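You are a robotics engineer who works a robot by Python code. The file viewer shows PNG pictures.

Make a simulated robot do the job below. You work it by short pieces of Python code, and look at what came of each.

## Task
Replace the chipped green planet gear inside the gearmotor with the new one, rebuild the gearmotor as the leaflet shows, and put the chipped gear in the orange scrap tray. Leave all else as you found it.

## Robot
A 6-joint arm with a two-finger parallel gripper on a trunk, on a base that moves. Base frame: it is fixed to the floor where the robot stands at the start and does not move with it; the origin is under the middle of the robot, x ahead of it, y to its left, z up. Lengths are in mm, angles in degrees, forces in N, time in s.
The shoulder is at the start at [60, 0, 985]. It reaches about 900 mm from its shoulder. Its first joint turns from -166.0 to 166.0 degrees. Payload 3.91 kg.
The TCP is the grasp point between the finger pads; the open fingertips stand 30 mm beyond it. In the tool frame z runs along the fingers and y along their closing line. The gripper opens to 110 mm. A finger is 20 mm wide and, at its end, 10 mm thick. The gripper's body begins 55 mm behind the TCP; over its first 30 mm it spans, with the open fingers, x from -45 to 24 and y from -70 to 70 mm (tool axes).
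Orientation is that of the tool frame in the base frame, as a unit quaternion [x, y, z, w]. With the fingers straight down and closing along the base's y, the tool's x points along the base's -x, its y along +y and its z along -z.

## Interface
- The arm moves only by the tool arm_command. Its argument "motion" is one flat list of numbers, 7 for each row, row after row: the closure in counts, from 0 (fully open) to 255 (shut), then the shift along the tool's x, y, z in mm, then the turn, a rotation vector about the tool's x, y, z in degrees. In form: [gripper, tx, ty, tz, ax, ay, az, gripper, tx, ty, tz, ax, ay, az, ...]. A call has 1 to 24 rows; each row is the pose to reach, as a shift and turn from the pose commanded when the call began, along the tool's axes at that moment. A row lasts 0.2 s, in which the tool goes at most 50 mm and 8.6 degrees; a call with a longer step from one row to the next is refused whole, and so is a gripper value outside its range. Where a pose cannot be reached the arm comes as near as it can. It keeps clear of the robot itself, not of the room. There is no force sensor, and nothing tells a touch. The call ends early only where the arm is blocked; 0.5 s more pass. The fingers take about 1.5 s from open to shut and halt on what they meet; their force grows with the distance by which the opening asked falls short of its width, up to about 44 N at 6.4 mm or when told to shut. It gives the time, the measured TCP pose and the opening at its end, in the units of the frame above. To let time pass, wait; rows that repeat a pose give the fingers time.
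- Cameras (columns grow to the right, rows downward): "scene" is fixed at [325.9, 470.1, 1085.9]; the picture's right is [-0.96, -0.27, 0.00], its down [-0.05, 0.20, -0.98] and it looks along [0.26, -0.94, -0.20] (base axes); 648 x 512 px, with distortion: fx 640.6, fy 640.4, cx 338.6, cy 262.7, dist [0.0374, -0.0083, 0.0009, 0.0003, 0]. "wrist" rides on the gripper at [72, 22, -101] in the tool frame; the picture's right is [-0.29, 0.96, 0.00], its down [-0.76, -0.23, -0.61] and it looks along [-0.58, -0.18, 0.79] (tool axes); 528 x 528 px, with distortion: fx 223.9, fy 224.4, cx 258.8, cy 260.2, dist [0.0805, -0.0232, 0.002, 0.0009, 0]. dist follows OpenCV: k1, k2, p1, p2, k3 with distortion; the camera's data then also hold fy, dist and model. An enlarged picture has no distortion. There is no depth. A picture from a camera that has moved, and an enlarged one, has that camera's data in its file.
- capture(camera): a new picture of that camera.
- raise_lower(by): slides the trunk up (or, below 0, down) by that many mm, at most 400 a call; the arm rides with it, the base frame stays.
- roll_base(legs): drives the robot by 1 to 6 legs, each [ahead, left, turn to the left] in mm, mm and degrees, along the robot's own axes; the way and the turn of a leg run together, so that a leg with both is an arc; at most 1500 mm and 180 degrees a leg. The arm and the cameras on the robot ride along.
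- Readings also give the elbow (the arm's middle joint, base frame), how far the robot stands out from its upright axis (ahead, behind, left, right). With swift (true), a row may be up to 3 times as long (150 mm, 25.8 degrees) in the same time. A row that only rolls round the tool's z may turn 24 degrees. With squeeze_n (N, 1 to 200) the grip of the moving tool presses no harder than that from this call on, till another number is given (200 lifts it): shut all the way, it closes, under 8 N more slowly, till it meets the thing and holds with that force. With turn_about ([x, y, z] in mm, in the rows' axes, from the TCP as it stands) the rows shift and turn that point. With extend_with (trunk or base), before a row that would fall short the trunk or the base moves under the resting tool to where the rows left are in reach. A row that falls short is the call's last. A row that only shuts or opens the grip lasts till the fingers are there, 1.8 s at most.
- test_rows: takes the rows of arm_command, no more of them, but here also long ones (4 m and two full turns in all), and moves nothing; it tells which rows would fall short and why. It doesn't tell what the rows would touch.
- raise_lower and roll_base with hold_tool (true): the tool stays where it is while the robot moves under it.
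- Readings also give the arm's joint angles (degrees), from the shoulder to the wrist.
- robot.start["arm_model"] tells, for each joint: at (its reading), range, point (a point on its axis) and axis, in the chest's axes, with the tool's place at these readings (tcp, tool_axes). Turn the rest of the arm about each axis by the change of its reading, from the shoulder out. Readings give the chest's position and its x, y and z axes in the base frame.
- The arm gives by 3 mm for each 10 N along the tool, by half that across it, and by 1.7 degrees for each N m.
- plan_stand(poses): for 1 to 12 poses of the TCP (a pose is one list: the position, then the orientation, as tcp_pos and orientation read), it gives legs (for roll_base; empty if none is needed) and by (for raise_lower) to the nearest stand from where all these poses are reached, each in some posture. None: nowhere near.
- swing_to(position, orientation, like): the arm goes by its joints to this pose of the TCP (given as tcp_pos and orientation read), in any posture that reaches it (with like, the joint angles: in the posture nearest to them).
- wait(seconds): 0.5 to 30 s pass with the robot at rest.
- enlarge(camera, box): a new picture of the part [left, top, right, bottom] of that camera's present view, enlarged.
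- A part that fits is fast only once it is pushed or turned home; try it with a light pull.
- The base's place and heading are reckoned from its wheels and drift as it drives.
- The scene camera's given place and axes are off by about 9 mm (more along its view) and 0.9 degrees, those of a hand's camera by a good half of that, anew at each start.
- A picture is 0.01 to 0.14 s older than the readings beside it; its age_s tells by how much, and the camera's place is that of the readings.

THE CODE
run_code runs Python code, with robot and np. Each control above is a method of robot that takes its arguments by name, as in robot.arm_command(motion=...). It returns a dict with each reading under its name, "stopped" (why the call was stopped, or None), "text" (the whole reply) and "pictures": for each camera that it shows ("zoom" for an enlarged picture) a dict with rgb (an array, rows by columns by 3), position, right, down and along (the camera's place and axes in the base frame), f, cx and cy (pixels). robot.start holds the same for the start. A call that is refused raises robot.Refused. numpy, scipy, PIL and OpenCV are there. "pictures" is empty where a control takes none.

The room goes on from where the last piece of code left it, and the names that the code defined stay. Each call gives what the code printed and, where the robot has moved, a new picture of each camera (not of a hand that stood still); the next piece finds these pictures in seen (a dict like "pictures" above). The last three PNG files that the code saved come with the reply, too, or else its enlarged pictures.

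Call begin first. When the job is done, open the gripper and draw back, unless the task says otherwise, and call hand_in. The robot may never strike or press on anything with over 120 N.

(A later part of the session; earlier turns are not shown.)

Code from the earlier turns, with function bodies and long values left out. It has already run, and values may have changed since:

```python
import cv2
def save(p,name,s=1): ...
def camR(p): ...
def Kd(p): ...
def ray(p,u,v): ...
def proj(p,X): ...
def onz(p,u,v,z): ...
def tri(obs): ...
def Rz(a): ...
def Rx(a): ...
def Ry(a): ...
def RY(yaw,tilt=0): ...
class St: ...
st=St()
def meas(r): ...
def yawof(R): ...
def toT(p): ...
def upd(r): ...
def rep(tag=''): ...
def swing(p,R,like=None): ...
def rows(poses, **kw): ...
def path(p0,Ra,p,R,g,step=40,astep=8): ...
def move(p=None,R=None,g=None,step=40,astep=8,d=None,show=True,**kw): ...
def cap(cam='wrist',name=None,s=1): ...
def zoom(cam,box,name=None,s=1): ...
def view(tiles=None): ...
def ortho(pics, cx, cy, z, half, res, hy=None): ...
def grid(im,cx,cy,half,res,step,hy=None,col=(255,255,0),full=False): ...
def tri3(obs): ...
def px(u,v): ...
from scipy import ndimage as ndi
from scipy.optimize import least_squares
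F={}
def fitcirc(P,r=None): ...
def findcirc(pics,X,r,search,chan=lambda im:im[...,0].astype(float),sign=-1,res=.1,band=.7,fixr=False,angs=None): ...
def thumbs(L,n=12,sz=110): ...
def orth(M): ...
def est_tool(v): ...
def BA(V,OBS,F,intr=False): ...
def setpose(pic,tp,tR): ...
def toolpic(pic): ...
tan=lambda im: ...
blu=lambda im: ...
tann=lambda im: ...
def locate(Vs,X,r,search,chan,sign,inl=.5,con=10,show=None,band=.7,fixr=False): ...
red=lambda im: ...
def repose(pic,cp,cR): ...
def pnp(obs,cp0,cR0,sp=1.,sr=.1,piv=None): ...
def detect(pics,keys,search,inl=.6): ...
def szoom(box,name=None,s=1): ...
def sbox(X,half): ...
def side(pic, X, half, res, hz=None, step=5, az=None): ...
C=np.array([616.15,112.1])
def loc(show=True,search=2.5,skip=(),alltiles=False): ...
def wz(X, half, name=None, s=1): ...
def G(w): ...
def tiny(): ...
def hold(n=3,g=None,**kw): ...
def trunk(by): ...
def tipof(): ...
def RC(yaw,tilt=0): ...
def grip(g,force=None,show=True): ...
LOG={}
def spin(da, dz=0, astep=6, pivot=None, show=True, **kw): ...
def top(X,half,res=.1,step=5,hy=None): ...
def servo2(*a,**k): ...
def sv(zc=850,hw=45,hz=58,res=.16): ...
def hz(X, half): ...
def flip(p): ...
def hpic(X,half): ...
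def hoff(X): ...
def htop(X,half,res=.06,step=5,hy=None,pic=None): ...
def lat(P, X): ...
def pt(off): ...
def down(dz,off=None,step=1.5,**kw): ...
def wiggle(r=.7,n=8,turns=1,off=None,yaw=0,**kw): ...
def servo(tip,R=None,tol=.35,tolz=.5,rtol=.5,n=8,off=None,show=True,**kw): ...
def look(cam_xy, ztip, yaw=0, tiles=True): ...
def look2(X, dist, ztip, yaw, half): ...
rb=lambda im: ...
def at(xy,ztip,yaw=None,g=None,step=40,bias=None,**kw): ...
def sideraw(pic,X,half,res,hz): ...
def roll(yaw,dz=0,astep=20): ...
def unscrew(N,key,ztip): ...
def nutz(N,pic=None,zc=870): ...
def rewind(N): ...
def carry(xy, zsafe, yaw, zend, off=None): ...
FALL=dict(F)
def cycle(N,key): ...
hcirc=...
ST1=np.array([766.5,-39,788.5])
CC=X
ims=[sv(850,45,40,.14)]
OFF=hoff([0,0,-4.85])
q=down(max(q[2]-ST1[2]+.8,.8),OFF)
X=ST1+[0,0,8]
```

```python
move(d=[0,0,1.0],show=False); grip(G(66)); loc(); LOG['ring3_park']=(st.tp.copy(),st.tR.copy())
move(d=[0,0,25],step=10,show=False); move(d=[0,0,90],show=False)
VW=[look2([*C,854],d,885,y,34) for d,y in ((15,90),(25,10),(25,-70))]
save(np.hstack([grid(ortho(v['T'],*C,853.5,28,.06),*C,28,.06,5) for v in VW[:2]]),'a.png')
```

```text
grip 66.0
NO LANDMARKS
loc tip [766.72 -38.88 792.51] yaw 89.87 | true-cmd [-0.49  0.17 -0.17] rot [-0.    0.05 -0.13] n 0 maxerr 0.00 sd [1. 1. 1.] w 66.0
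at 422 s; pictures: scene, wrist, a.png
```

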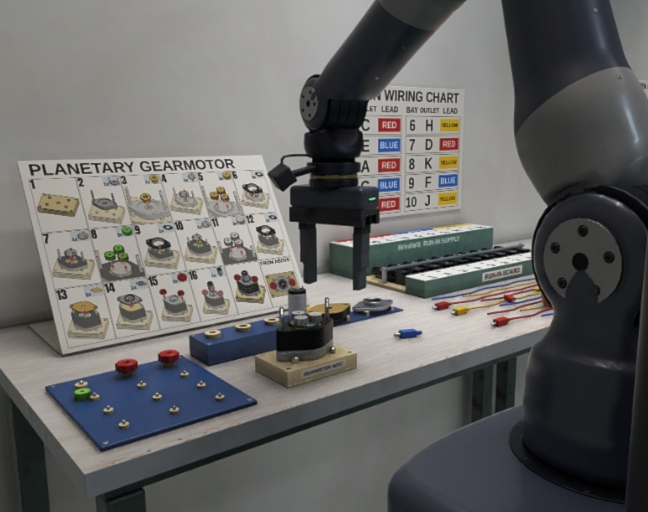

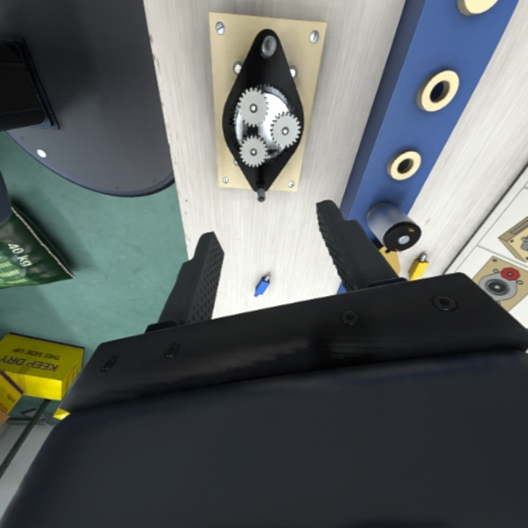

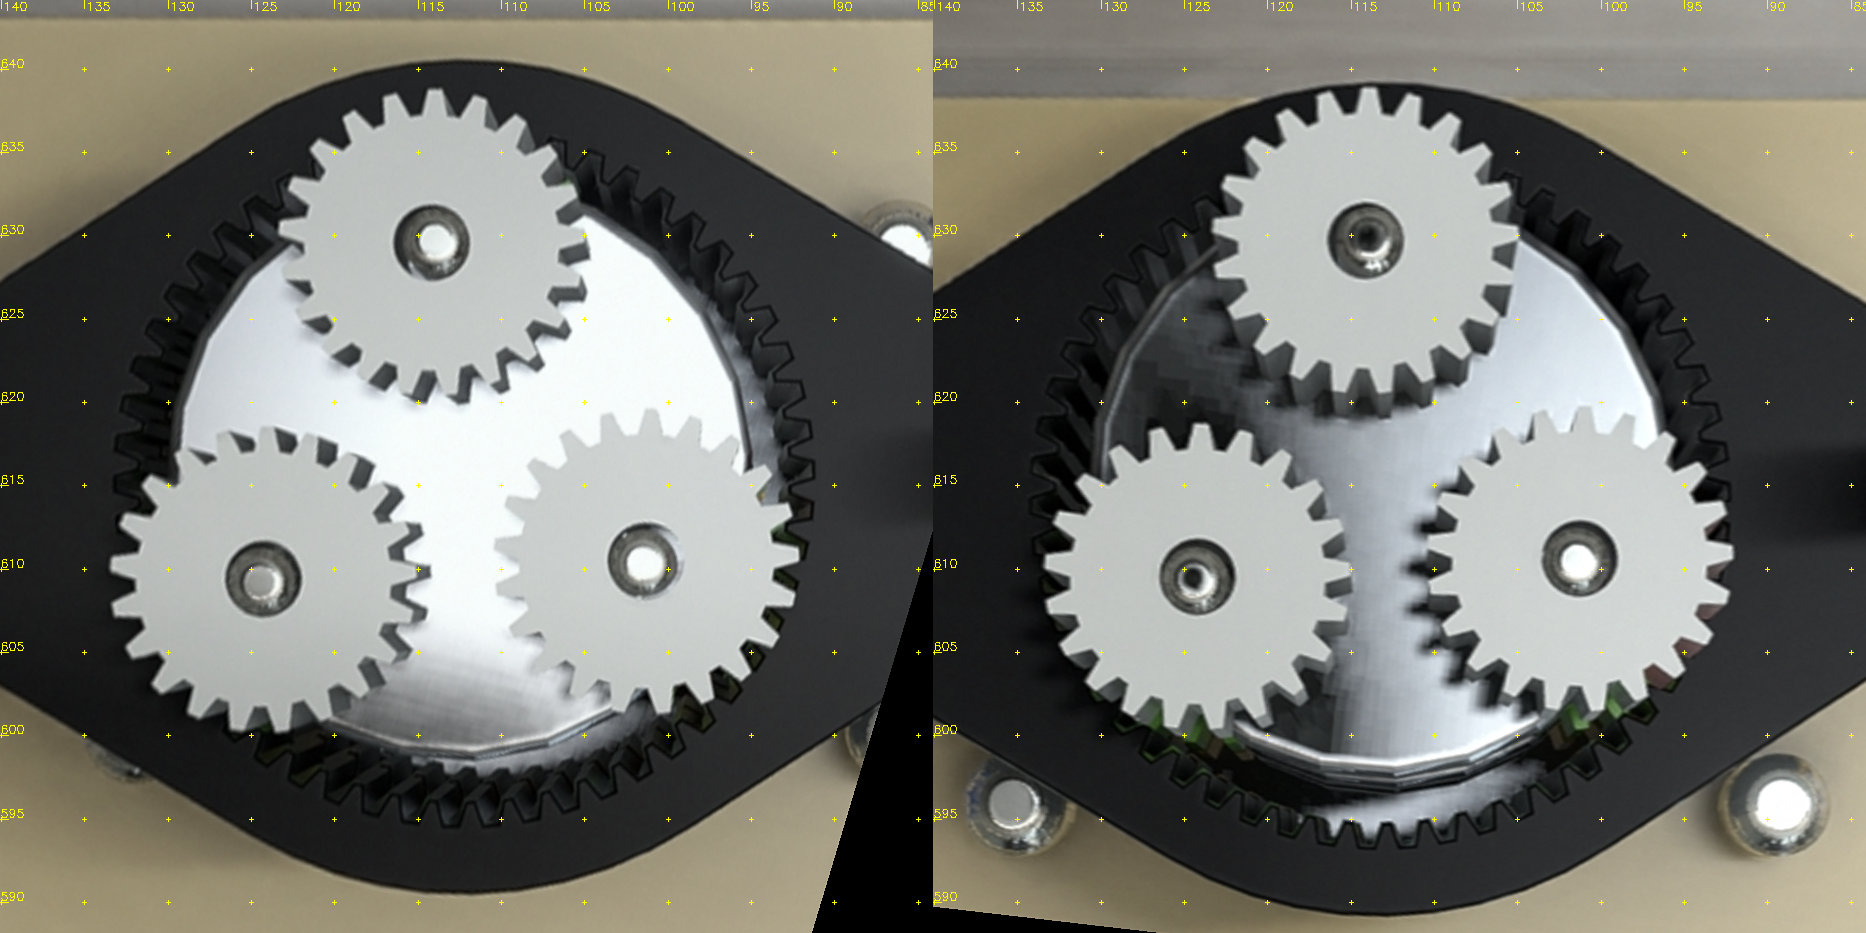

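```python
def gearfit(pics,X,N=21,ro=9.25,rr=7.4,res=.05,thr=None,sector=None):
    # top-face mask by colour likeness; fits centre and tooth phase (deg, CCW from +x)
    half=ro+3.5; im=ortho(pics,X[0],X[1],X[2],half,res).astype(float); n=im.shape[0]
    xs=half-(np.arange(n)+.5)*res; GX,GY=np.meshgrid(xs,xs,indexing='ij'); R_=np.hypot(GX,GY)
    col=np.median(im[(R_>3.8)&(R_<6)],0); dist=np.linalg.norm(ndi.gaussian_filter(im,(1,1,0))-col,axis=2)
    thr=thr or max(.13*np.linalg.norm(col),12); m=ndi.gaussian_filter(np.clip(2-dist/thr*1.0,0,1),1.5)
    rs=np.r_[np.arange(1.2,3.4,.15),np.arange(6.4,10.4,.15)]; th=np.radians(np.arange(0,360,.75)); RR,TH=np.meshgrid(rs,th)
    def model(ph):
        a=np.abs((np.degrees(TH)-ph+180/N)%(360/N)-180/N)*np.pi/180*RR
        hw=np.interp(RR,[rr,ro],[.85,.33]); sig=lambda v:1/(1+np.exp(-v/.06))
        return np.maximum(sig(rr-RR),sig(hw-a)*sig(ro-RR))*sig(RR-2.22)
    def samp(c): return ndi.map_coordinates(m,[(half-c[0]-RR*np.cos(TH))/res-.5,(half-c[1]-RR*np.sin(TH))/res-.5],order=1)
    o=findcirc(pics,np.array(X,float),2.22,2,lambda i:-np.linalg.norm(i-col,axis=2).clip(0,2.5*thr),1,res=.05,band=.4)
    c=(o['X']-X)[:2] if o else np.zeros(2)
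    s=samp(c); phs=np.arange(-180/N,180/N,.5); ph=phs[np.argmin([np.abs(s-model(p)).sum() for p in phs])]
    q=least_squares(lambda q:(samp(q[:2])-model(q[2])).ravel(),[*c,ph],diff_step=None,loss='soft_l1',f_scale=.3,x_scale=[.1,.1,1]).x
    e=np.abs(samp(q[:2])-model(q[2])).mean()
    return np.array([X[0]+q[0],X[1]+q[1],X[2]]),(q[2]+180/N)%(360/N)-180/N,e
def gears(Vs,guess,z):
    out=[]
    for g in guess:
        X=np.array([*g[:2],z],float); fs=[gearfit(v['T'],X) for v in Vs]
        X,e=tri3([(v['T'][0]['position'],f[0]) for v,f in zip(Vs,fs)])
        print(X,e,'phase',np.array([f[1] for f in fs]),'fit',np.array([f[2] for f in fs])); out.append((X,float(np.median([f[1] for f in fs]))))
    return out
WG=gears(VW,[(629.6,114.1),(609.4,124.2),(610.6,101.3)],853.5)
cen=np.mean([g[0] for g in WG],0); print(cen,[ (np.degrees(np.arctan2(*(g[0]-cen)[1::-1])).round(2),np.linalg.norm(g[0]-cen).round(2)) for g in WG])
X=np.array([*cen[:2],846]); save(side(szoom(sbox(X,22)),X,28,.05,18,2),'a.png')
```

```text
[629.4  114.08 854.74] [0.04, 0.05, 0.03] phase [-1.44 -1.42 -1.34] fit [0.1  0.07 0.08]
[609.39 124.1  854.71] [0.02, 0.04, 0.02] phase [-1.38 -1.4  -1.36] fit [0.09 0.06 0.07]
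[610.46 101.37 854.87] [0.03, 0.03, 0.01] phase [-1.78 -1.99 -1.93] fit [0.14 0.12 0.05]
[616.42 113.18 854.77] [(np.float64(3.97), np.float64(13.02)), (np.float64(122.79), np.float64(12.98)), (np.float64(-116.76), np.float64(13.23))]
at 422 s; pictures: a.png
```

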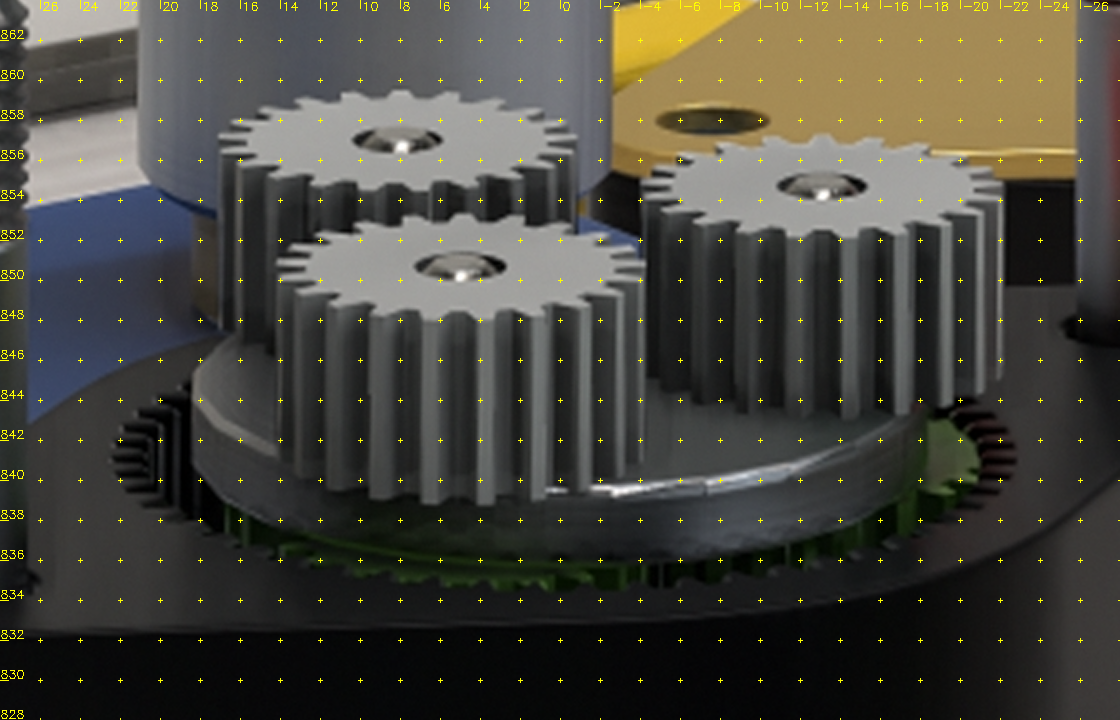

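```python
def clear(X,yaw,offx,w,obst):
    R=Rz(yaw)[:2,:2]; c=np.array(X[:2])-R@[offx,0]; m=99
    for P,r in obst:
        q=R.T@(np.array(P[:2])-c)
        for s in (1,-1):
            dx=max(abs(q[0])-10,0); dy=max(abs(q[1]-s*(w/2+5.3))-5.3,0); m=min(m,np.hypot(dx,dy)-r)
    return round(m,1)
STUD=[((615.6,149.2),3),((617,77.2),3)]
for i,ys,others in ((0,(4,),(1,2)),(1,(-57,-65,-75,-85),(2,)),(2,(63,75,90),())):
    ob=STUD+[(WG[j][0],9.3) for j in others]
    for y in ys: print(i,y,[(o,clear(WG[i][0],y,o,24,ob)) for o in (-4,-2,0,2,4)])
def pickgear(X,yaw,offx,depth=6.7,force=20,w=24):
    xy=X[:2]-(Rz(yaw)@[offx,0,0])[:2]
    if tipof()[2]<880: move(d=[0,0,882-tipof()[2]],step=20,show=False)
    at(xy,max(882,tipof()[2]),yaw,G(w))
    at(xy,X[2]+8,yaw,step=15); servo([*xy,X[2]+3],yaw,tol=.6,tolz=1,show=False)
    move(d=[0,0,-3-depth],step=4,show=False); servo([*xy,X[2]-depth],yaw,tol=.35,tolz=.6)
    grip(255,force); loc()
def handgear(z,x=0):
    pic=hpic([x,0,z],16); X,ph,e=gearfit(pic,np.array([x,0,z],float))
    print('gear in hand',X,'phase %.2f fit %.2f'%(ph,e)); st.hp=pic; return X,ph
pickgear(WG[0][0],4,-3.5)
zt=WG[0][0][2]-st.tip[2]; print(zt); handgear(zt,-3.5)
down(-4,step=1); handgear(zt,-3.5); ims=[sv(850,35,25,.1)]
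down(-10,step=2); HX,HPH=handgear(zt,-3.5); ims.append(sv(850,35,25,.1))
save(np.hstack(ims),'a.png'); save(htop([-3.5,0,zt],16,.06,pic=st.hp),'b.png')
```

```text
0 4 [(-4, np.float64(4.0)), (-2, np.float64(2.0)), (0, np.float64(-0.0)), (2, np.float64(-2.0)), (4, np.float64(-4.0))]
1 -57 [(-4, np.float64(-3.6)), (-2, np.float64(-1.6)), (0, np.float64(0.4)), (2, np.float64(2.4)), (4, np.float64(0.7))]
1 -65 [(-4, np.float64(-1.5)), (-2, np.float64(0.4)), (0, np.float64(2.3)), (2, np.float64(4.2)), (4, np.float64(3.1))]
1 -75 [(-4, np.float64(1.6)), (-2, np.float64(3.2)), (0, np.float64(4.9)), (2, np.float64(6.6)), (4, np.float64(5.6))]
1 -85 [(-4, np.float64(4.8)), (-2, np.float64(6.1)), (0, np.float64(7.6)), (2, np.float64(9.1)), (4, np.float64(8.1))]
2 63 [(-4, np.float64(9.6)), (-2, np.float64(7.6)), (0, np.float64(5.6)), (2, np.float64(3.6)), (4, np.float64(1.6))]
2 75 [(-4, np.float64(12.7)), (-2, np.float64(10.7)), (0, np.float64(8.7)), (2, np.float64(6.7)), (4, np.float64(4.7))]
2 90 [(-4, np.float64(16.0)), (-2, np.float64(14.1)), (0, np.float64(12.2)), (2, np.float64(10.3)), (4, np.float64(8.5))]
servo ok it 1 at [632.82 114.3  848.63] err [-0.07 -0.03  0.59] rot [-0.04 -0.06 -0.08] n 13 sd [0.04 0.03 0.04] true-cmd [-1.83 -0.19  0.13] w 24.3
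grip 15.1
loc tip [632.67 114.45 848.16] yaw 3.93 | true-cmd [-1.87  0.01 -0.34] rot [-0.13  0.17 -0.07] n 11 maxerr 0.10 sd [0.04 0.04 0.05] w 15.1
6.580421530458693
gear in hand [-4.   -0.21  6.58] phase -3.15 fit 0.35
down -4: at [633.69 114.72 851.78] true-cmd [-0.86  0.29 -0.72] rot [-0.15  0.15 -0.06] n 12 w 15.1
gear in hand [-4.36 -0.33  6.58] phase -2.97 fit 0.33
down -10: at [632.88 114.46 862.21] true-cmd [-1.67  0.03 -0.29] rot [-0.15  0.14 -0.08] n 14 w 15.1
gear in hand [-4.7  -0.34  6.58] phase -2.73 fit 0.36
at 432 s; pictures: scene, wrist, a.png, b.png
```

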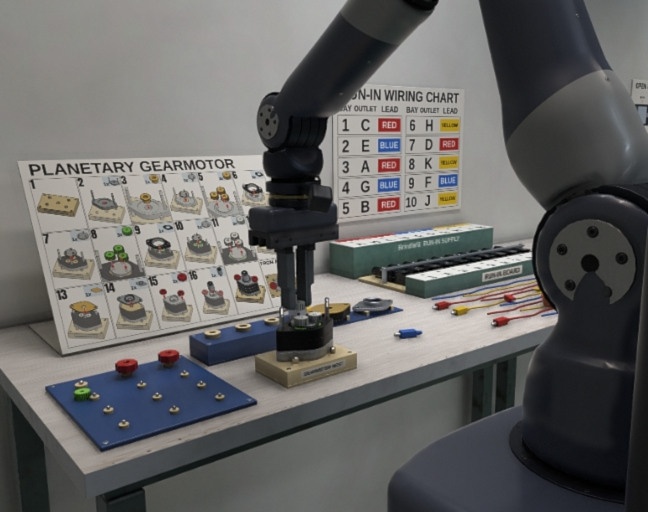

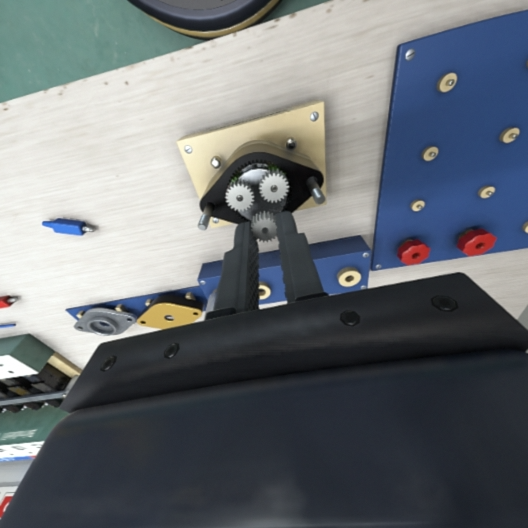

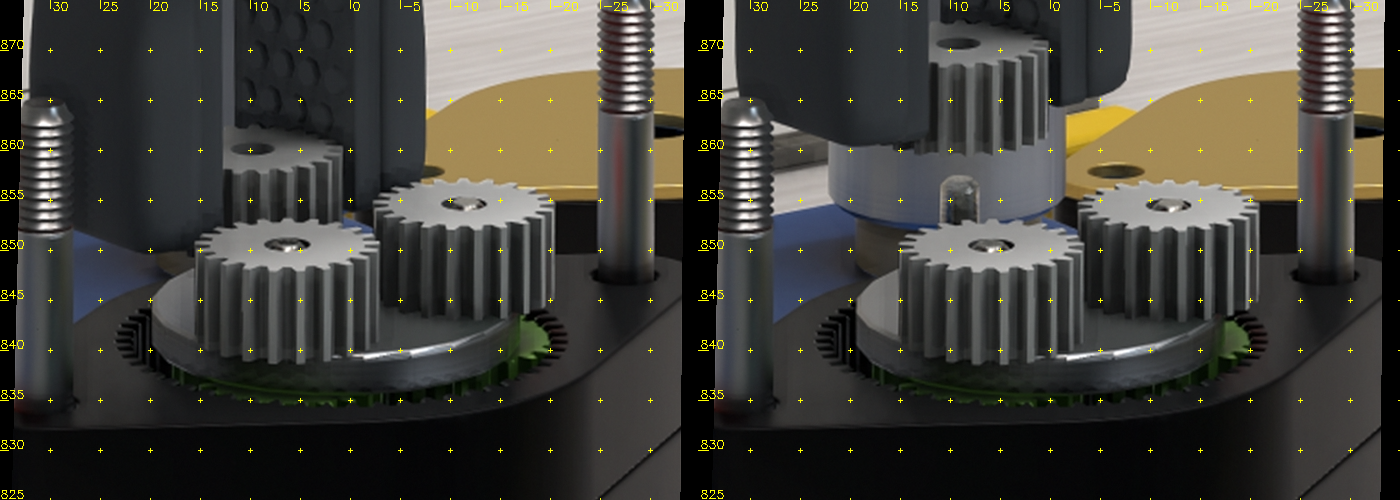

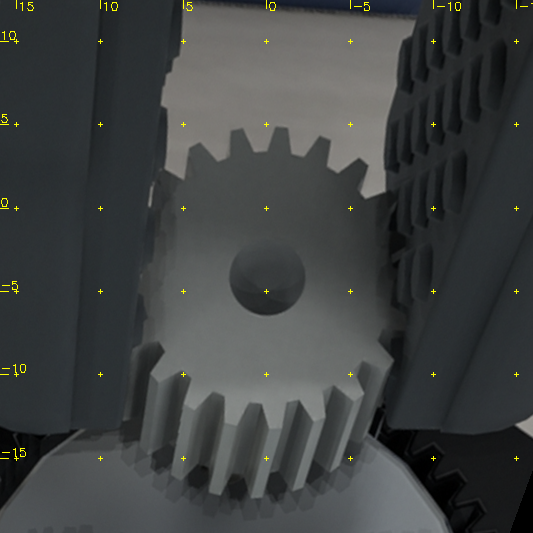

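```python
from scipy.optimize import minimize
def gearedge(pics,X,N=21,ro=9.2,rr=7.6,rb_=2.25,res=.05,keep=None,search=1.5,free_scale=False):
    half=ro+search+2; im=ortho(pics,X[0],X[1],X[2],half,res).astype(float)
    g=np.log(ndi.gaussian_filter(im,(1.5,1.5,0))+8); gx=-np.gradient(g,axis=0); gy=-np.gradient(g,axis=1)
    segs=[]; t=np.linspace(.15,.85,5)
    def seg(a,b,t=t):
        a,b=np.array(a),np.array(b); d=(b-a)/np.linalg.norm(b-a); return [(a+(b-a)*s,np.array([d[1],-d[0]])) for s in t]
    tooth=seg((rr,-.82),(ro,-.33))+seg((ro,-.33),(ro,.33),[.3,.5,.7])+seg((ro,.33),(rr,.82))
    P0=np.array([p for p,_ in tooth]); N0=np.array([n for _,n in tooth])
    tb=np.radians(np.arange(0,360,6.)); Nb=np.stack([np.cos(tb),np.sin(tb)],1)
    def score(q):
        an=q[2]+np.arange(N)*360/N; s=q[3] if free_scale else 1
        if keep is not None: an=an[keep(np.arange(N)*360/N)]
        c,sn=np.cos(np.radians(an))[:,None],np.sin(np.radians(an))[:,None]
        P=np.stack([c*P0[:,0]-sn*P0[:,1],sn*P0[:,0]+c*P0[:,1]],-1).reshape(-1,2); Nn=np.stack([c*N0[:,0]-sn*N0[:,1],sn*N0[:,0]+c*N0[:,1]],-1).reshape(-1,2)
        P=np.vstack([P,Nb*rb_])*s+q[:2]; Nn=np.vstack([Nn,Nb]); co=[(half-P[:,0])/res-.5,(half-P[:,1])/res-.5]
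        v=sum((ndi.map_coordinates(gx[...,k],co,order=1)*Nn[:,0]+ndi.map_coordinates(gy[...,k],co,order=1)*Nn[:,1])**2 for k in range(3))
        return np.mean(v**.3),P
    gs=np.arange(-search,search+.01,.25); best=max(((score([a,b,p,1])[0],a,b,p) for a in gs for b in gs for p in np.arange(-8,9,2.)))
    x0=np.array([*best[1:],1.])[:4 if free_scale else 3]
    q=minimize(lambda q:-score(q)[0],x0,method='Nelder-Mead',options=dict(initial_simplex=np.vstack([x0,x0+np.diag([.12,.12,1,.005][:len(x0)])]),xatol=.003,fatol=1e-6)).x
    sc,P=score(q); vis=np.clip(im*(200/np.percentile(im,98)),0,255).astype(np.uint8).copy()
    for p in P: cv2.circle(vis,(int(round((half-p[1])/res-.5)),int(round((half-p[0])/res-.5))),1,(255,0,0),-1)
    st.vis=vis; st.scale=q[3] if free_scale else 1
    return np.array([X[0]+q[0],X[1]+q[1],X[2]]),(q[2]+180/N)%(360/N)-180/N,sc
def handgear(z,x=0):
    pic=hpic([x,0,z],16); X,ph,e=gearedge(pic,np.array([x,0,z],float),keep=lambda a:np.abs(np.cos(np.radians(a)))>.65)
    print('gear in hand',X,'phase %.2f score %.3f'%(ph,e)); st.hp=pic; return X,ph
for v in VW[:2]:
    print(gearedge(v['T'],WG[0][0],search=.5,free_scale=True),st.scale)
v0=st.vis
HX,HPH=handgear(zt,-4)
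save(np.hstack([cv2.resize(v0,st.vis.shape[1::-1]),st.vis]),'b.png')
def parkgear(key,HX,yaw=0,release=True):
    P=FALL[key]['X']; off=hoff([HX[0],HX[1],HX[2]-9.6]); F.pop(key,None)
    carry(P,888,yaw,P[2]-(HX[2]-9.6)+12,off)
    servo(P+[0,0,5.2],yaw,off=off,tol=.3,tolz=.7)
    X=P+[0,0,7]; ims=[side(szoom(sbox(X,20)),X,16,.08,15,2)]
    q=down(3.2,off,step=3.2); q=down(max(min(q[2]-P[2],2.5)+.5,.8),off)
    ims.append(side(szoom(sbox(X,20)),X,16,.08,15,2)); ok=q[2]<P[2]+.6
    if ok and release:
        grip(G(25)); move(d=[0,0,20],step=10,show=False); ims.append(side(szoom(sbox(X,20)),X,16,.08,15,2))
    return ok,np.hstack(ims)
ok,im=parkgear('p20',HX); save(im,'a.png'); print(ok)
```

```text
(array([629.44, 114.08, 854.74]), np.float64(-1.3994540104586086), np.float64(0.4405742981162942)) 1.0021680374110309
(array([629.41, 114.13, 854.74]), np.float64(-1.4335717952934965), np.float64(0.4965331246925414)) 1.0047626663360427
gear in hand [-4.18 -0.04  6.58] phase -5.47 score 0.305
servo ok it 6 at [681.22 252.07 794.68] err [-0.1  -0.06  0.6 ] rot [-0.06 -0.1   0.29] n 13 sd [0.01 0.01 0.01] true-cmd [-1.47 -0.37  0.78] w 15.1
down 3.2: at [681.44 251.89 790.72] true-cmd [-1.21 -0.54  0.03] rot [-0.06 -0.05  0.29] n 10 w 15.1
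down 2.3523263522499747: at [681.44 251.85 788.85] true-cmd [-1.23 -0.58  0.51] rot [-0.05 -0.06  0.29] n 10 w 15.1
grip 25.4
True
at 442 s; pictures: scene, wrist, b.png, a.png
```

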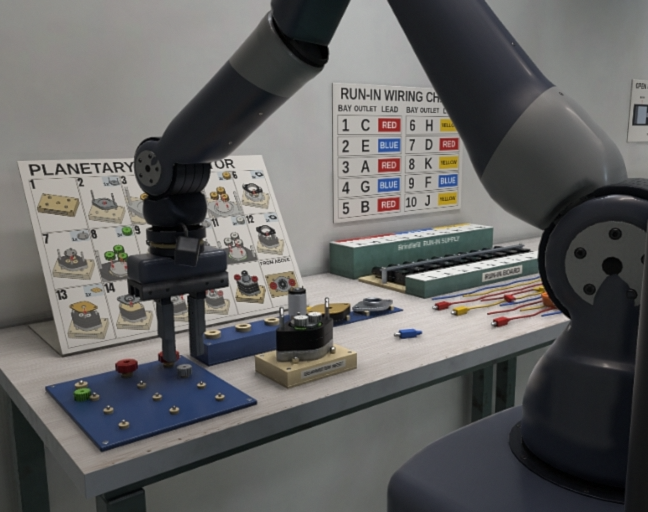

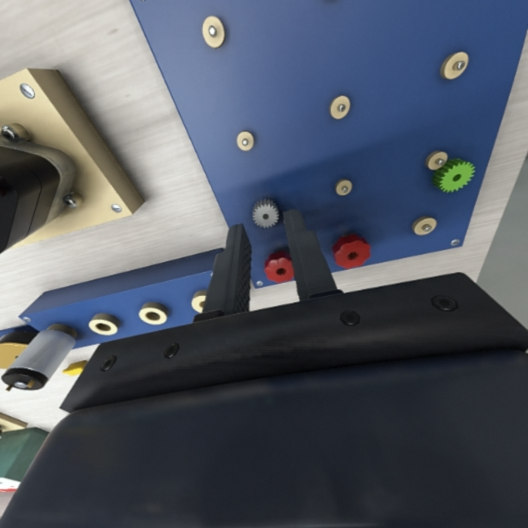

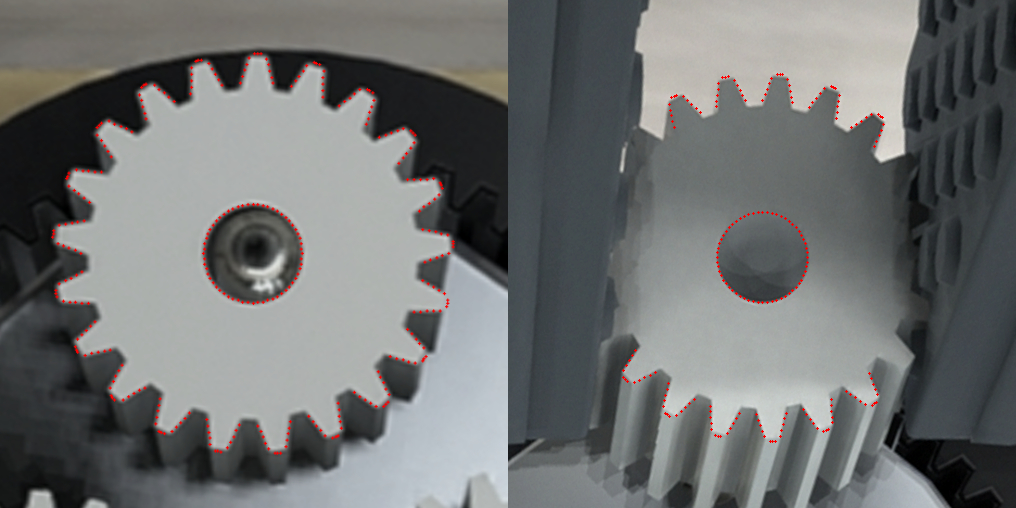

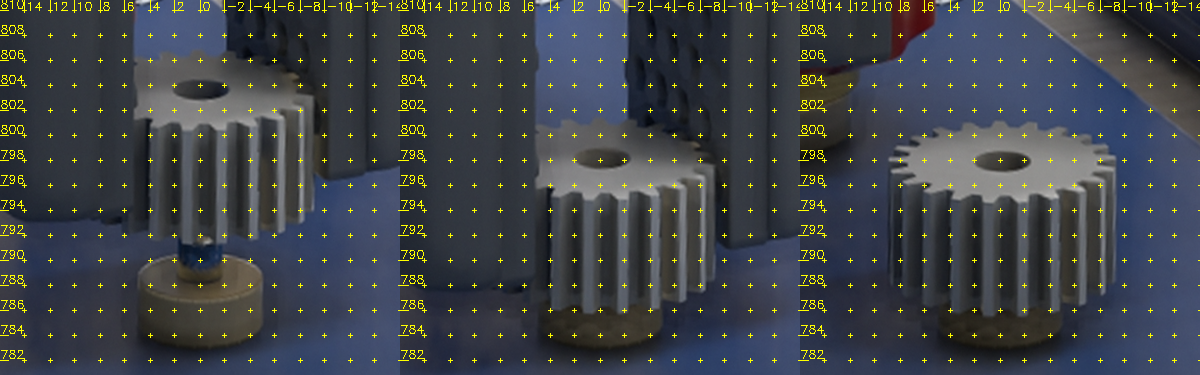

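```python
def safe(z=888):
    if tipof()[2]<z-1: move(d=[0,0,z-tipof()[2]],step=25,show=False)
def stage(guess,z,yaw=10,dist=25,zt=885):
    safe(zt); v=look2([*C,z],dist,zt,yaw,34); out=[]
    for g in guess:
        X,ph,sc=gearedge(v['T'],np.array([*g[:2],z])); print('gear',X,'phase %.2f score %.2f'%(ph,sc)); out.append((X,ph))
    st.v=v; return out
cur=stage([WG[1][0],WG[2][0]],854.75)
def takegear(X,yaw,offx,name=None):
    pickgear(X,yaw,offx); zt=X[2]-st.tip[2]
    down(-4,step=1); down(-10,step=2); HX,HPH=handgear(zt,offx); return HX,HPH
HX,HPH=takegear(cur[0][0],-75,1); v1=st.vis; s1=sv(850,35,25,.14)
ok,im1=parkgear('p10',HX); print(ok)
save(np.hstack([cv2.resize(v1,(357,357)),s1]),'a.png'); save(im1,'b.png')
```

```text
gear [609.09 124.22 854.75] phase -1.30 score 0.52
gear [610.32 101.77 854.75] phase -1.97 score 0.45
servo ok it 2 at [608.68 125.23 848.15] err [-0.15  0.04  0.1 ] rot [-0.17  0.31 -0.01] n 8 sd [0.04 0.04 0.07] true-cmd [-1.09  0.31 -0.32] w 24.3
grip 15.1
loc tip [609.17 125.15 848.41] yaw -75.06 | true-cmd [-0.7   0.08 -0.06] rot [ 0.11  0.12 -0.06] n 8 maxerr 0.12 sd [0.04 0.04 0.07] w 15.1
down -4: at [609.63 125.09 853.12] true-cmd [-0.23  0.03  0.66] rot [ 0.09  0.15 -0.07] n 9 w 15.1
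down -10: at [609.51 124.94 862.34] true-cmd [-0.34 -0.11 -0.13] rot [ 0.08  0.17 -0.06] n 10 w 15.1
gear in hand [ 0.67 -0.04  6.34] phase 5.22 score 0.403
servo ok it 8 at [635.5  252.35 794.5 ] err [0.19 0.18 0.4 ] rot [ 0.23 -0.12  0.06] n 10 sd [0.01 0.01 0.03] true-cmd [-1.11  0.03  0.6 ] w 15.1
down 3.2: at [634.85 252.49 790.65] true-cmd [-1.77  0.18 -0.05] rot [ 0.22 -0.13  0.07] n 10 w 15.1
down 2.2533816069204704: at [635.42 252.74 788.78] true-cmd [-1.19  0.44  0.33] rot [ 0.2  -0.12  0.06] n 10 w 15.1
grip 25.2
True
at 466 s; pictures: scene, wrist, a.png, b.png
```

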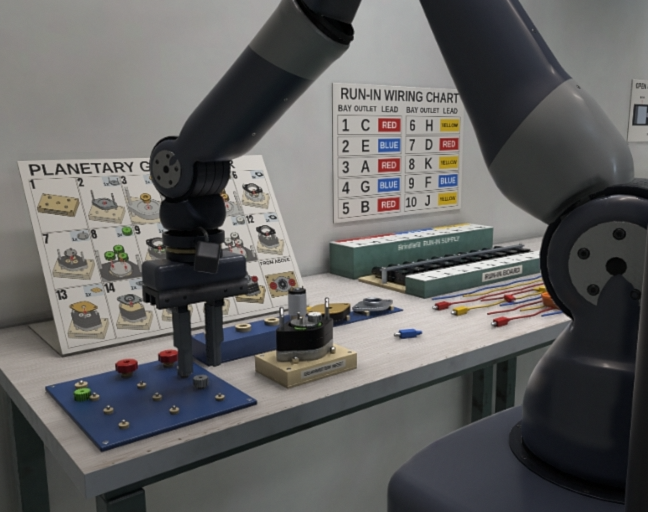

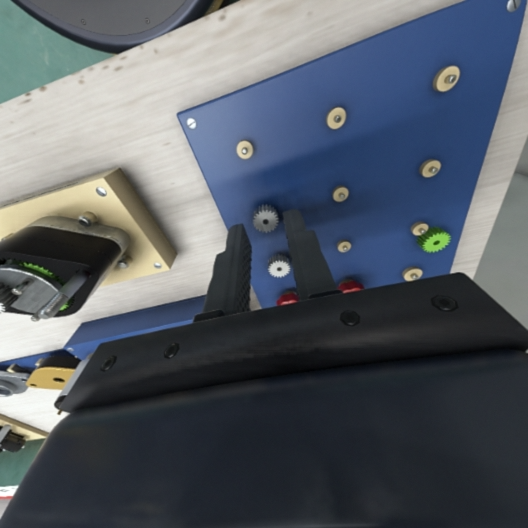

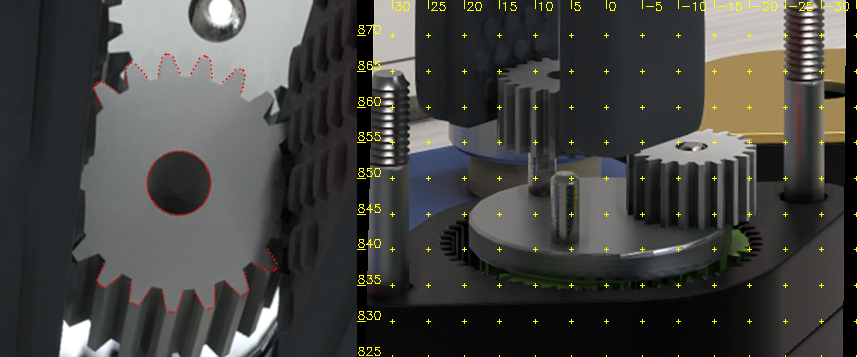

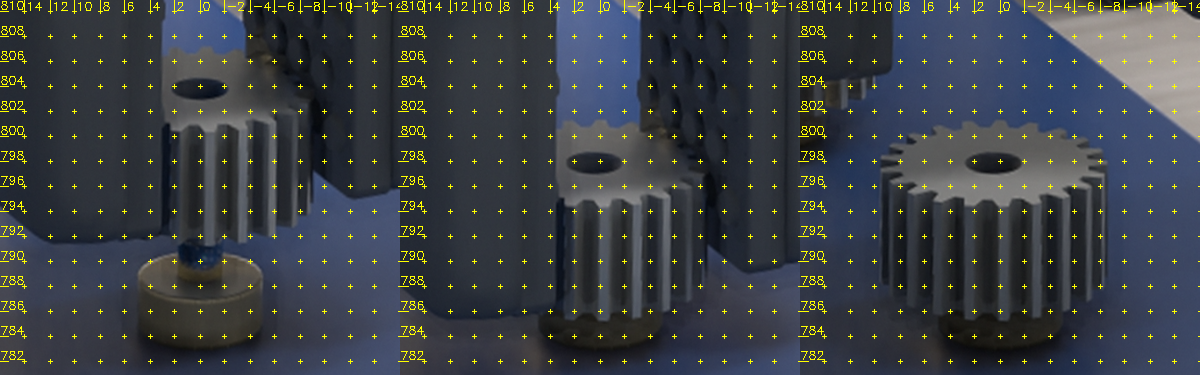

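```python
cur=stage([cur[1][0]],854.75)
HX,HPH=takegear(cur[0][0],70,0); v1=st.vis
ok,im1=parkgear('p00',HX); print(ok); save(im1,'b.png')
if ok:
    safe(); VC=[look2([*C,848],d,885,y,36) for d,y in ((20,10),(15,90),(25,-70))]
    save(np.hstack([grid(ortho(v['T'],*C,845.1,28,.07),*C,28,.07,5) for v in VC[:2]]),'a.png')
```

```text
gear [610.45 101.7  854.75] phase -1.73 score 0.44
servo ok it 0 at [610.23 101.87 848.45] err [-0.22  0.18  0.4 ] rot [ 0.18 -0.05 -0.07] n 8 sd [0.05 0.04 0.07] true-cmd [-1.66 -0.28 -0.5 ] w 24.2
grip 15.0
loc tip [610.8  101.92 848.44] yaw 69.91 | true-cmd [-0.99 -0.15 -0.51] rot [ 0.02  0.14 -0.09] n 8 maxerr 0.11 sd [0.05 0.04 0.07] w 15.0
down -4: at [610.25 102.18 853.19] true-cmd [-1.55  0.1   0.24] rot [ 0.04  0.11 -0.09] n 8 w 15.0
down -10: at [610.7  102.66 862.78] true-cmd [-1.09  0.58 -0.17] rot [ 0.04  0.13 -0.09] n 8 w 15.0
gear in hand [-0.63 -0.04  6.31] phase -3.14 score 0.328
servo ok it 4 at [589.19 252.34 794.59] err [-0.12  0.14  0.48] rot [ 0.06  0.26 -0.03] n 9 sd [0.02 0.02 0.03] true-cmd [-0.35  0.62  0.17] w 15.0
down 3.2: at [588.54 251.51 792.14] true-cmd [-1.01 -0.23  0.91] rot [ 0.1   0.23 -0.02] n 9 w 15.0
down 3.0: at [588.57 252.3  788.75] true-cmd [-1.06  0.58  0.53] rot [ 0.06  0.11 -0.04] n 9 w 15.0
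grip 24.8
True
at 495 s; pictures: scene, wrist, b.png, a.png
```

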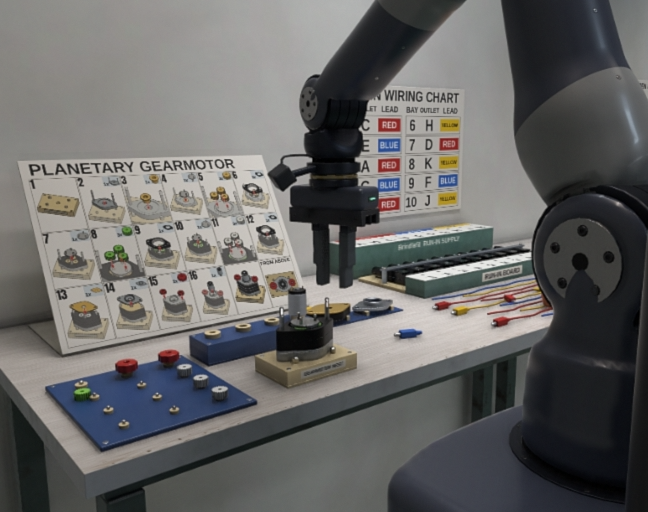

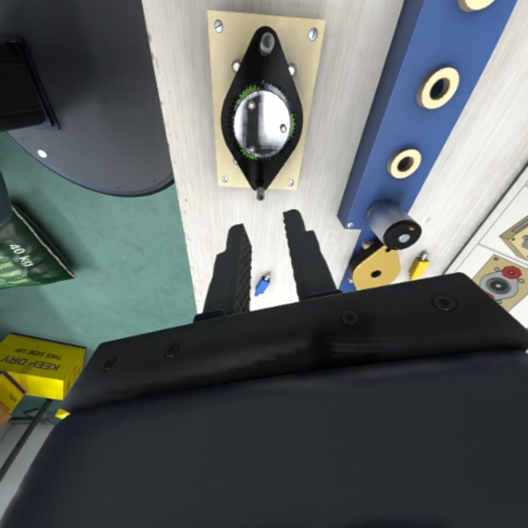

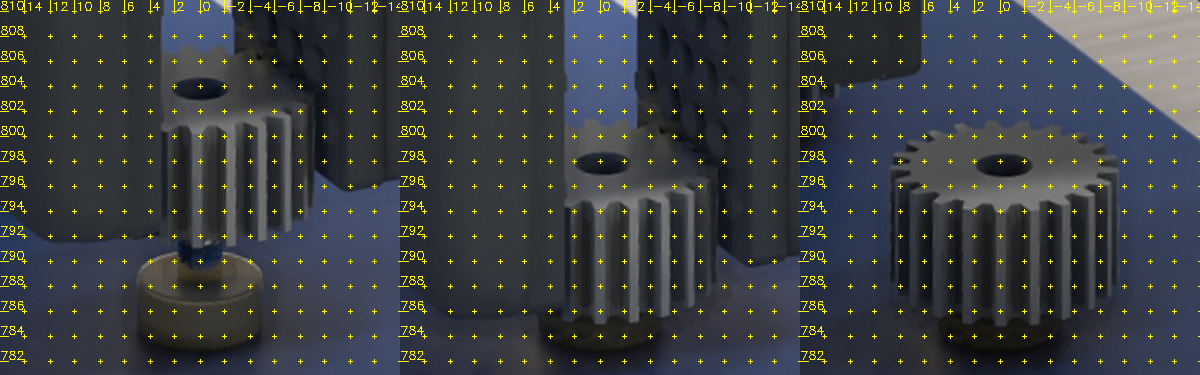

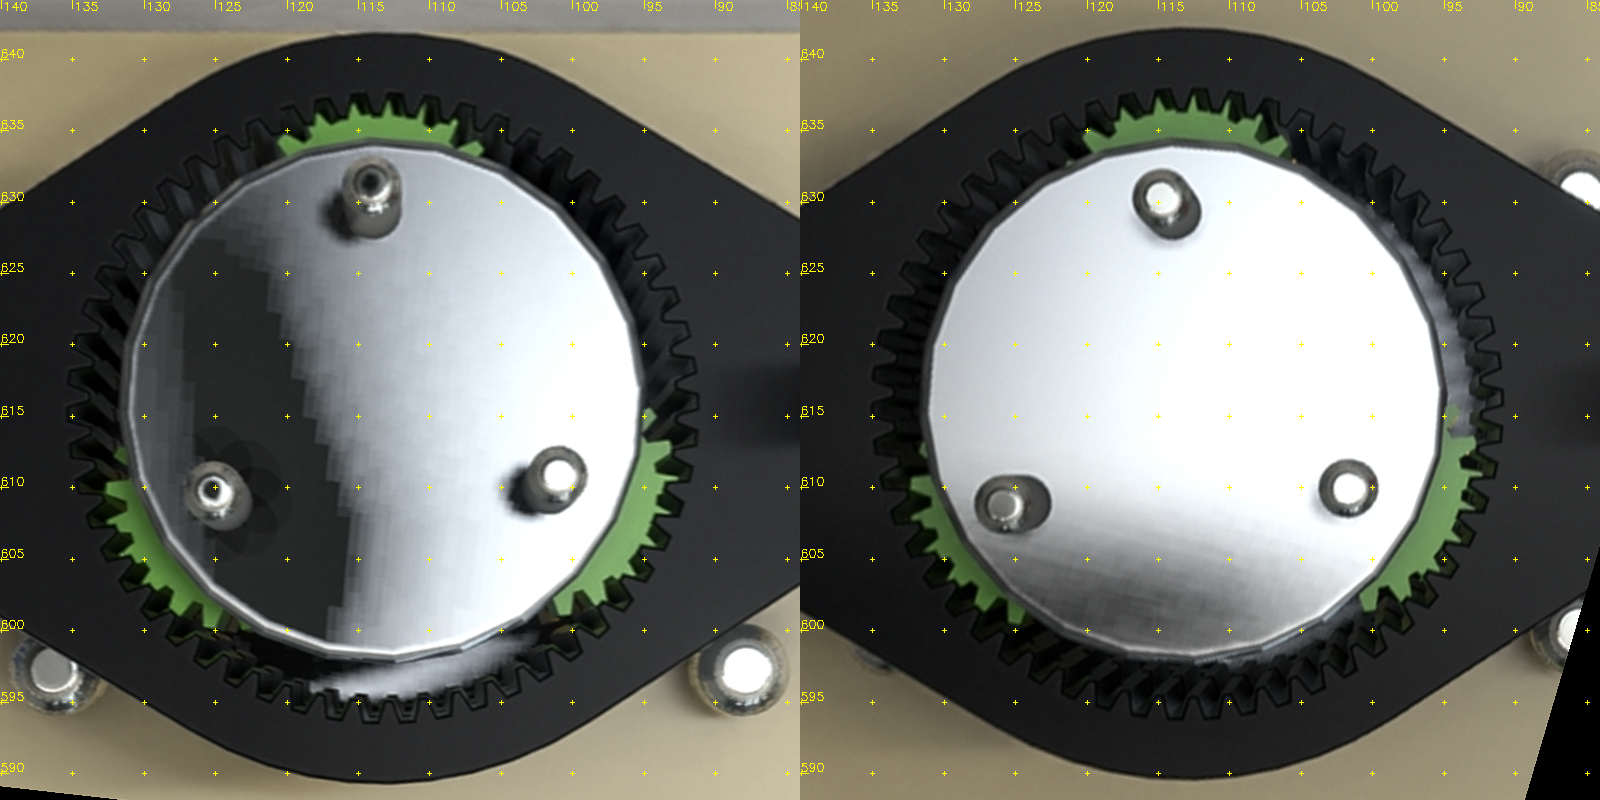

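```python
def edgecirc(pics,X,r,search=1.,res=.04,angs=None,free=True):
    half=r+search+1.5; im=ortho(pics,X[0],X[1],X[2],half,res).astype(float)
    g=np.log(ndi.gaussian_filter(im,(1.8,1.8,0))+15); gx=-np.gradient(g,axis=0); gy=-np.gradient(g,axis=1)
    tb=np.radians(np.arange(0,360,4.) if angs is None else angs); Nn=np.stack([np.cos(tb),np.sin(tb)],1)
    def score(q):
        P=Nn*(q[2] if len(q)>2 else r)+q[:2]; co=[(half-P[:,0])/res-.5,(half-P[:,1])/res-.5]
        v=sum((ndi.map_coordinates(gx[...,k],co,order=1)*Nn[:,0]+ndi.map_coordinates(gy[...,k],co,order=1)*Nn[:,1])**2 for k in range(3))
        return np.mean(v**.25),P
    gs=np.arange(-search,search+.01,.1); best=max((score([a,b])[0],a,b) for a in gs for b in gs)
    x0=np.array([*best[1:],r])[:3 if free else 2]
    q=minimize(lambda q:-score(q)[0],x0,method='Nelder-Mead',options=dict(initial_simplex=np.vstack([x0,x0+np.eye(len(x0))*.05]),xatol=.003,fatol=1e-6)).x
    sc,P=score(q); vis=np.clip(im*(230/np.percentile(im,98)),0,255).astype(np.uint8).copy()
    for p in P[::2]: cv2.circle(vis,(int(round((half-p[1])/res-.5)),int(round((half-p[0])/res-.5))),1,(255,0,0),-1)
    st.vis=vis
    return np.array([X[0]+q[0],X[1]+q[1],X[2]]),(q[2] if free else r),sc
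def circ3(Vs,X,r,search=1.,show=True,**k):
    X=np.array(X,float); fs=[];vis=[]
    for v in Vs: fs.append(edgecirc(v['T'],X,r,search,**k)); vis.append(cv2.resize(st.vis,(160,160)))
    P,e=tri3([(v['T'][0]['position'],f[0]) for v,f in zip(Vs,fs)]) if len(Vs)>1 else (fs[0][0],0)
    if show: print(P,e,'r',np.array([f[1] for f in fs]),'score',np.array([f[2] for f in fs]))
    st.viss=np.hstack(vis); return P
pins=[];vs=[]
for g in [(629.4,114),(609,124.3),(610.2,101.5)]: pins.append(circ3(VC,[*g,854.6],1.05)); vs.append(st.viss)
cen=np.mean(pins,0); print('carrier',cen,[np.degrees(np.arctan2(*(g-cen)[1::-1])).round(2) for g in pins])
for g in [(615.6,149.2),(617,77.2)]: circ3(VC,[*g,870.5],1.95); vs.append(st.viss)
save(np.vstack(vs),'a.png'); PINS3=pins
```

```text
[629.25 113.95 855.06] [0.21, 0.2, 0.02] r [1.05 1.08 1.03] score [0.34 0.42 0.42]
[608.95 124.35 854.54] [0.06, 0.06, 0.05] r [1.03 1.05 1.04] score [0.41 0.36 0.37]
[610.05 101.52 854.4 ] [0.04, 0.03, 0.05] r [1.05 1.05 1.05] score [0.4  0.43 0.4 ]
carrier [616.08 113.27 854.67] [np.float64(2.96), np.float64(122.78), np.float64(-117.18)]
code60:13: RuntimeWarning: divide by zero encountered in scalar divide
  sc,P=score(q); vis=np.clip(im*(230/np.percentile(im,98)),0,255).astype(np.uint8).copy()
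code60:13: RuntimeWarning: invalid value encountered in multiply
  sc,P=score(q); vis=np.clip(im*(230/np.percentile(im,98)),0,255).astype(np.uint8).copy()
code60:13: RuntimeWarning: invalid value encountered in cast
  sc,P=score(q); vis=np.clip(im*(230/np.percentile(im,98)),0,255).astype(np.uint8).copy()
[616.73 149.35 865.85] [1.98, 1.64, 1.31] r [ 0.   -0.    1.95] score [0.67 0.68 0.  ]
[617.49  77.47 869.33] [0.86, 0.8, 0.45] r [2.02 1.95 0.46] score [0.52 0.   0.33]
at 495 s; pictures: a.png
```

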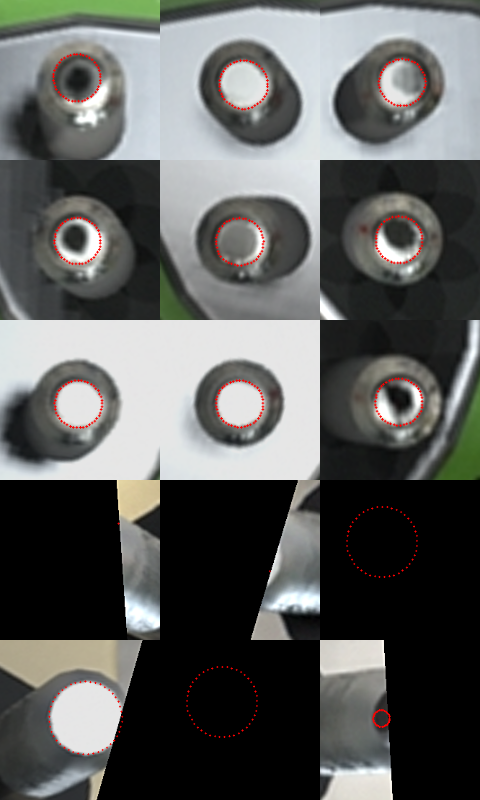

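```python
CC=cen.copy()
at(CC,882,90,G(46)); at(CC,862,90,step=15); servo([CC[0],CC[1],852],90,tol=.6,tolz=1,show=False)
move(d=[0,0,-8.5],step=4,show=False); servo([CC[0],CC[1],842.4],90,tol=.35,tolz=.3,n=12)
grip(255,25); loc(); LOG['carrier_pick']=(st.tp.copy(),st.tR.copy()); zc=845.1-st.tip[2]
down(-3,step=1); ims=[sv(848,35,25,.1)]
down(-4,step=1); ims.append(sv(848,35,25,.1))
save(np.hstack(ims),'a.png')
```

```text
servo ok it 5 at [615.95 113.   842.43] err [-0.13 -0.27  0.03] rot [-0.24  0.1  -0.15] n 7 sd [0.05 0.04 0.11] true-cmd [-1.71 -0.97  1.19] w 45.8
grip 35.7
loc tip [616.12 113.61 842.26] yaw 89.90 | true-cmd [-1.61 -0.46  1.01] rot [-0.05 -0.03 -0.1 ] n 7 maxerr 0.11 sd [0.05 0.04 0.11] w 35.7
down -3: at [616.43 113.55 844.05] true-cmd [-1.25 -0.5  -0.2 ] rot [-0.08  0.08 -0.09] n 7 w 35.7
down -4: at [615.67 113.65 848.4 ] true-cmd [-2.04 -0.41  0.16] rot [-0.07  0.   -0.1 ] n 7 w 35.7
at 508 s; pictures: scene, wrist, a.png
```

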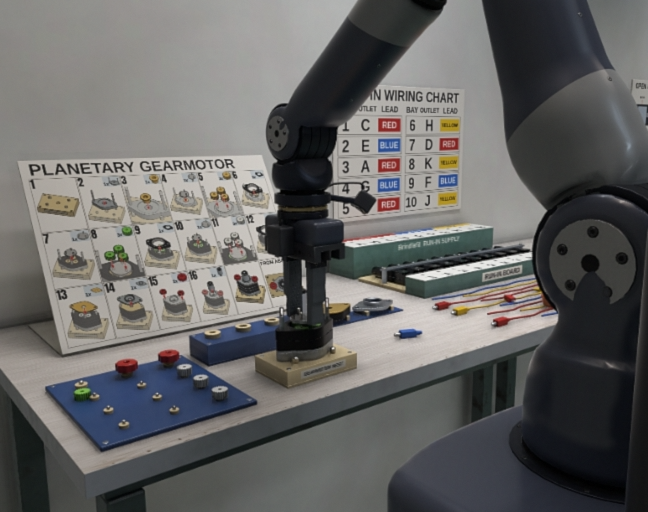

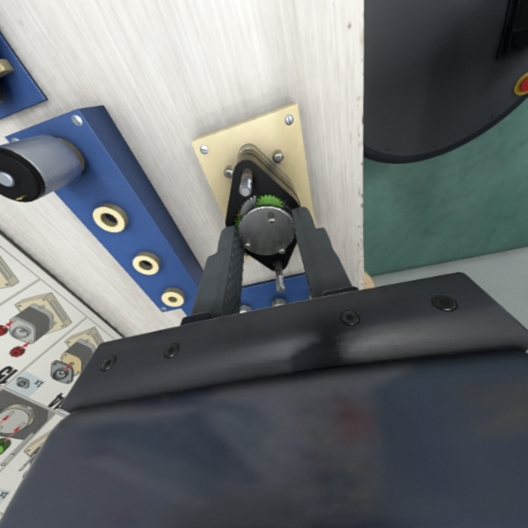

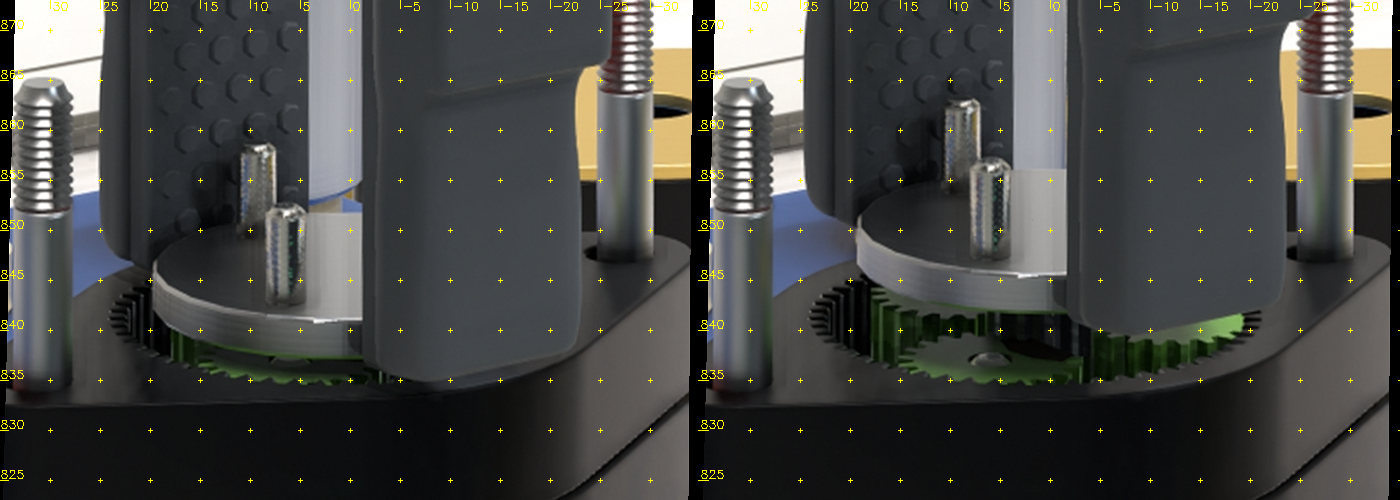

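```python
down(-8,step=1.5); down(-32,step=6)
zp=854.5-842.26; hp_=hpic([0,0,8],24); hv=[dict(T=[hp_])]
hpins=[]
for a in (2.85,122.85,242.85):
    g=13.2*np.array([np.cos(np.radians(a-90)),np.sin(np.radians(a-90))]); hpins.append(circ3(hv,[g[0]-.3,g[1],zp],1.05,1.5))
hc=np.mean(hpins,0); print(hc,[(np.degrees(np.arctan2(*(g-hc)[1::-1])).round(2),np.linalg.norm(g-hc).round(2)) for g in hpins])
X=np.array([*st.tip[:2],st.tip[2]-2]); a=side(szoom(sbox(X,24)),X,26,.07,21,2)
save(np.hstack([a,htop([0,0,zp],21,.07,pic=hp_)]),'a.png'); print(st.tip)
```

```text
down -8: at [616.7  113.64 855.49] true-cmd [-0.96 -0.43 -0.76] rot [-0.06  0.1  -0.1 ] n 7 w 35.7
down -32: at [616.71 113.37 888.25] true-cmd [-0.96 -0.71  0.01] rot [-0.04  0.07 -0.09] n 7 w 35.7
[  0.39 -13.36  12.24] 0 r [1.03] score [0.35]
[10.87  6.88 12.24] 0 r [1.06] score [0.35]
[-11.73   5.82  12.24] 0 r [1.09] score [0.43]
[-0.16 -0.22 12.24] [(np.float64(-87.6), np.float64(13.15)), (np.float64(32.79), np.float64(13.11)), (np.float64(152.45), np.float64(13.05))]
[616.71 113.37 888.25]
at 511 s; pictures: scene, wrist, a.png
```

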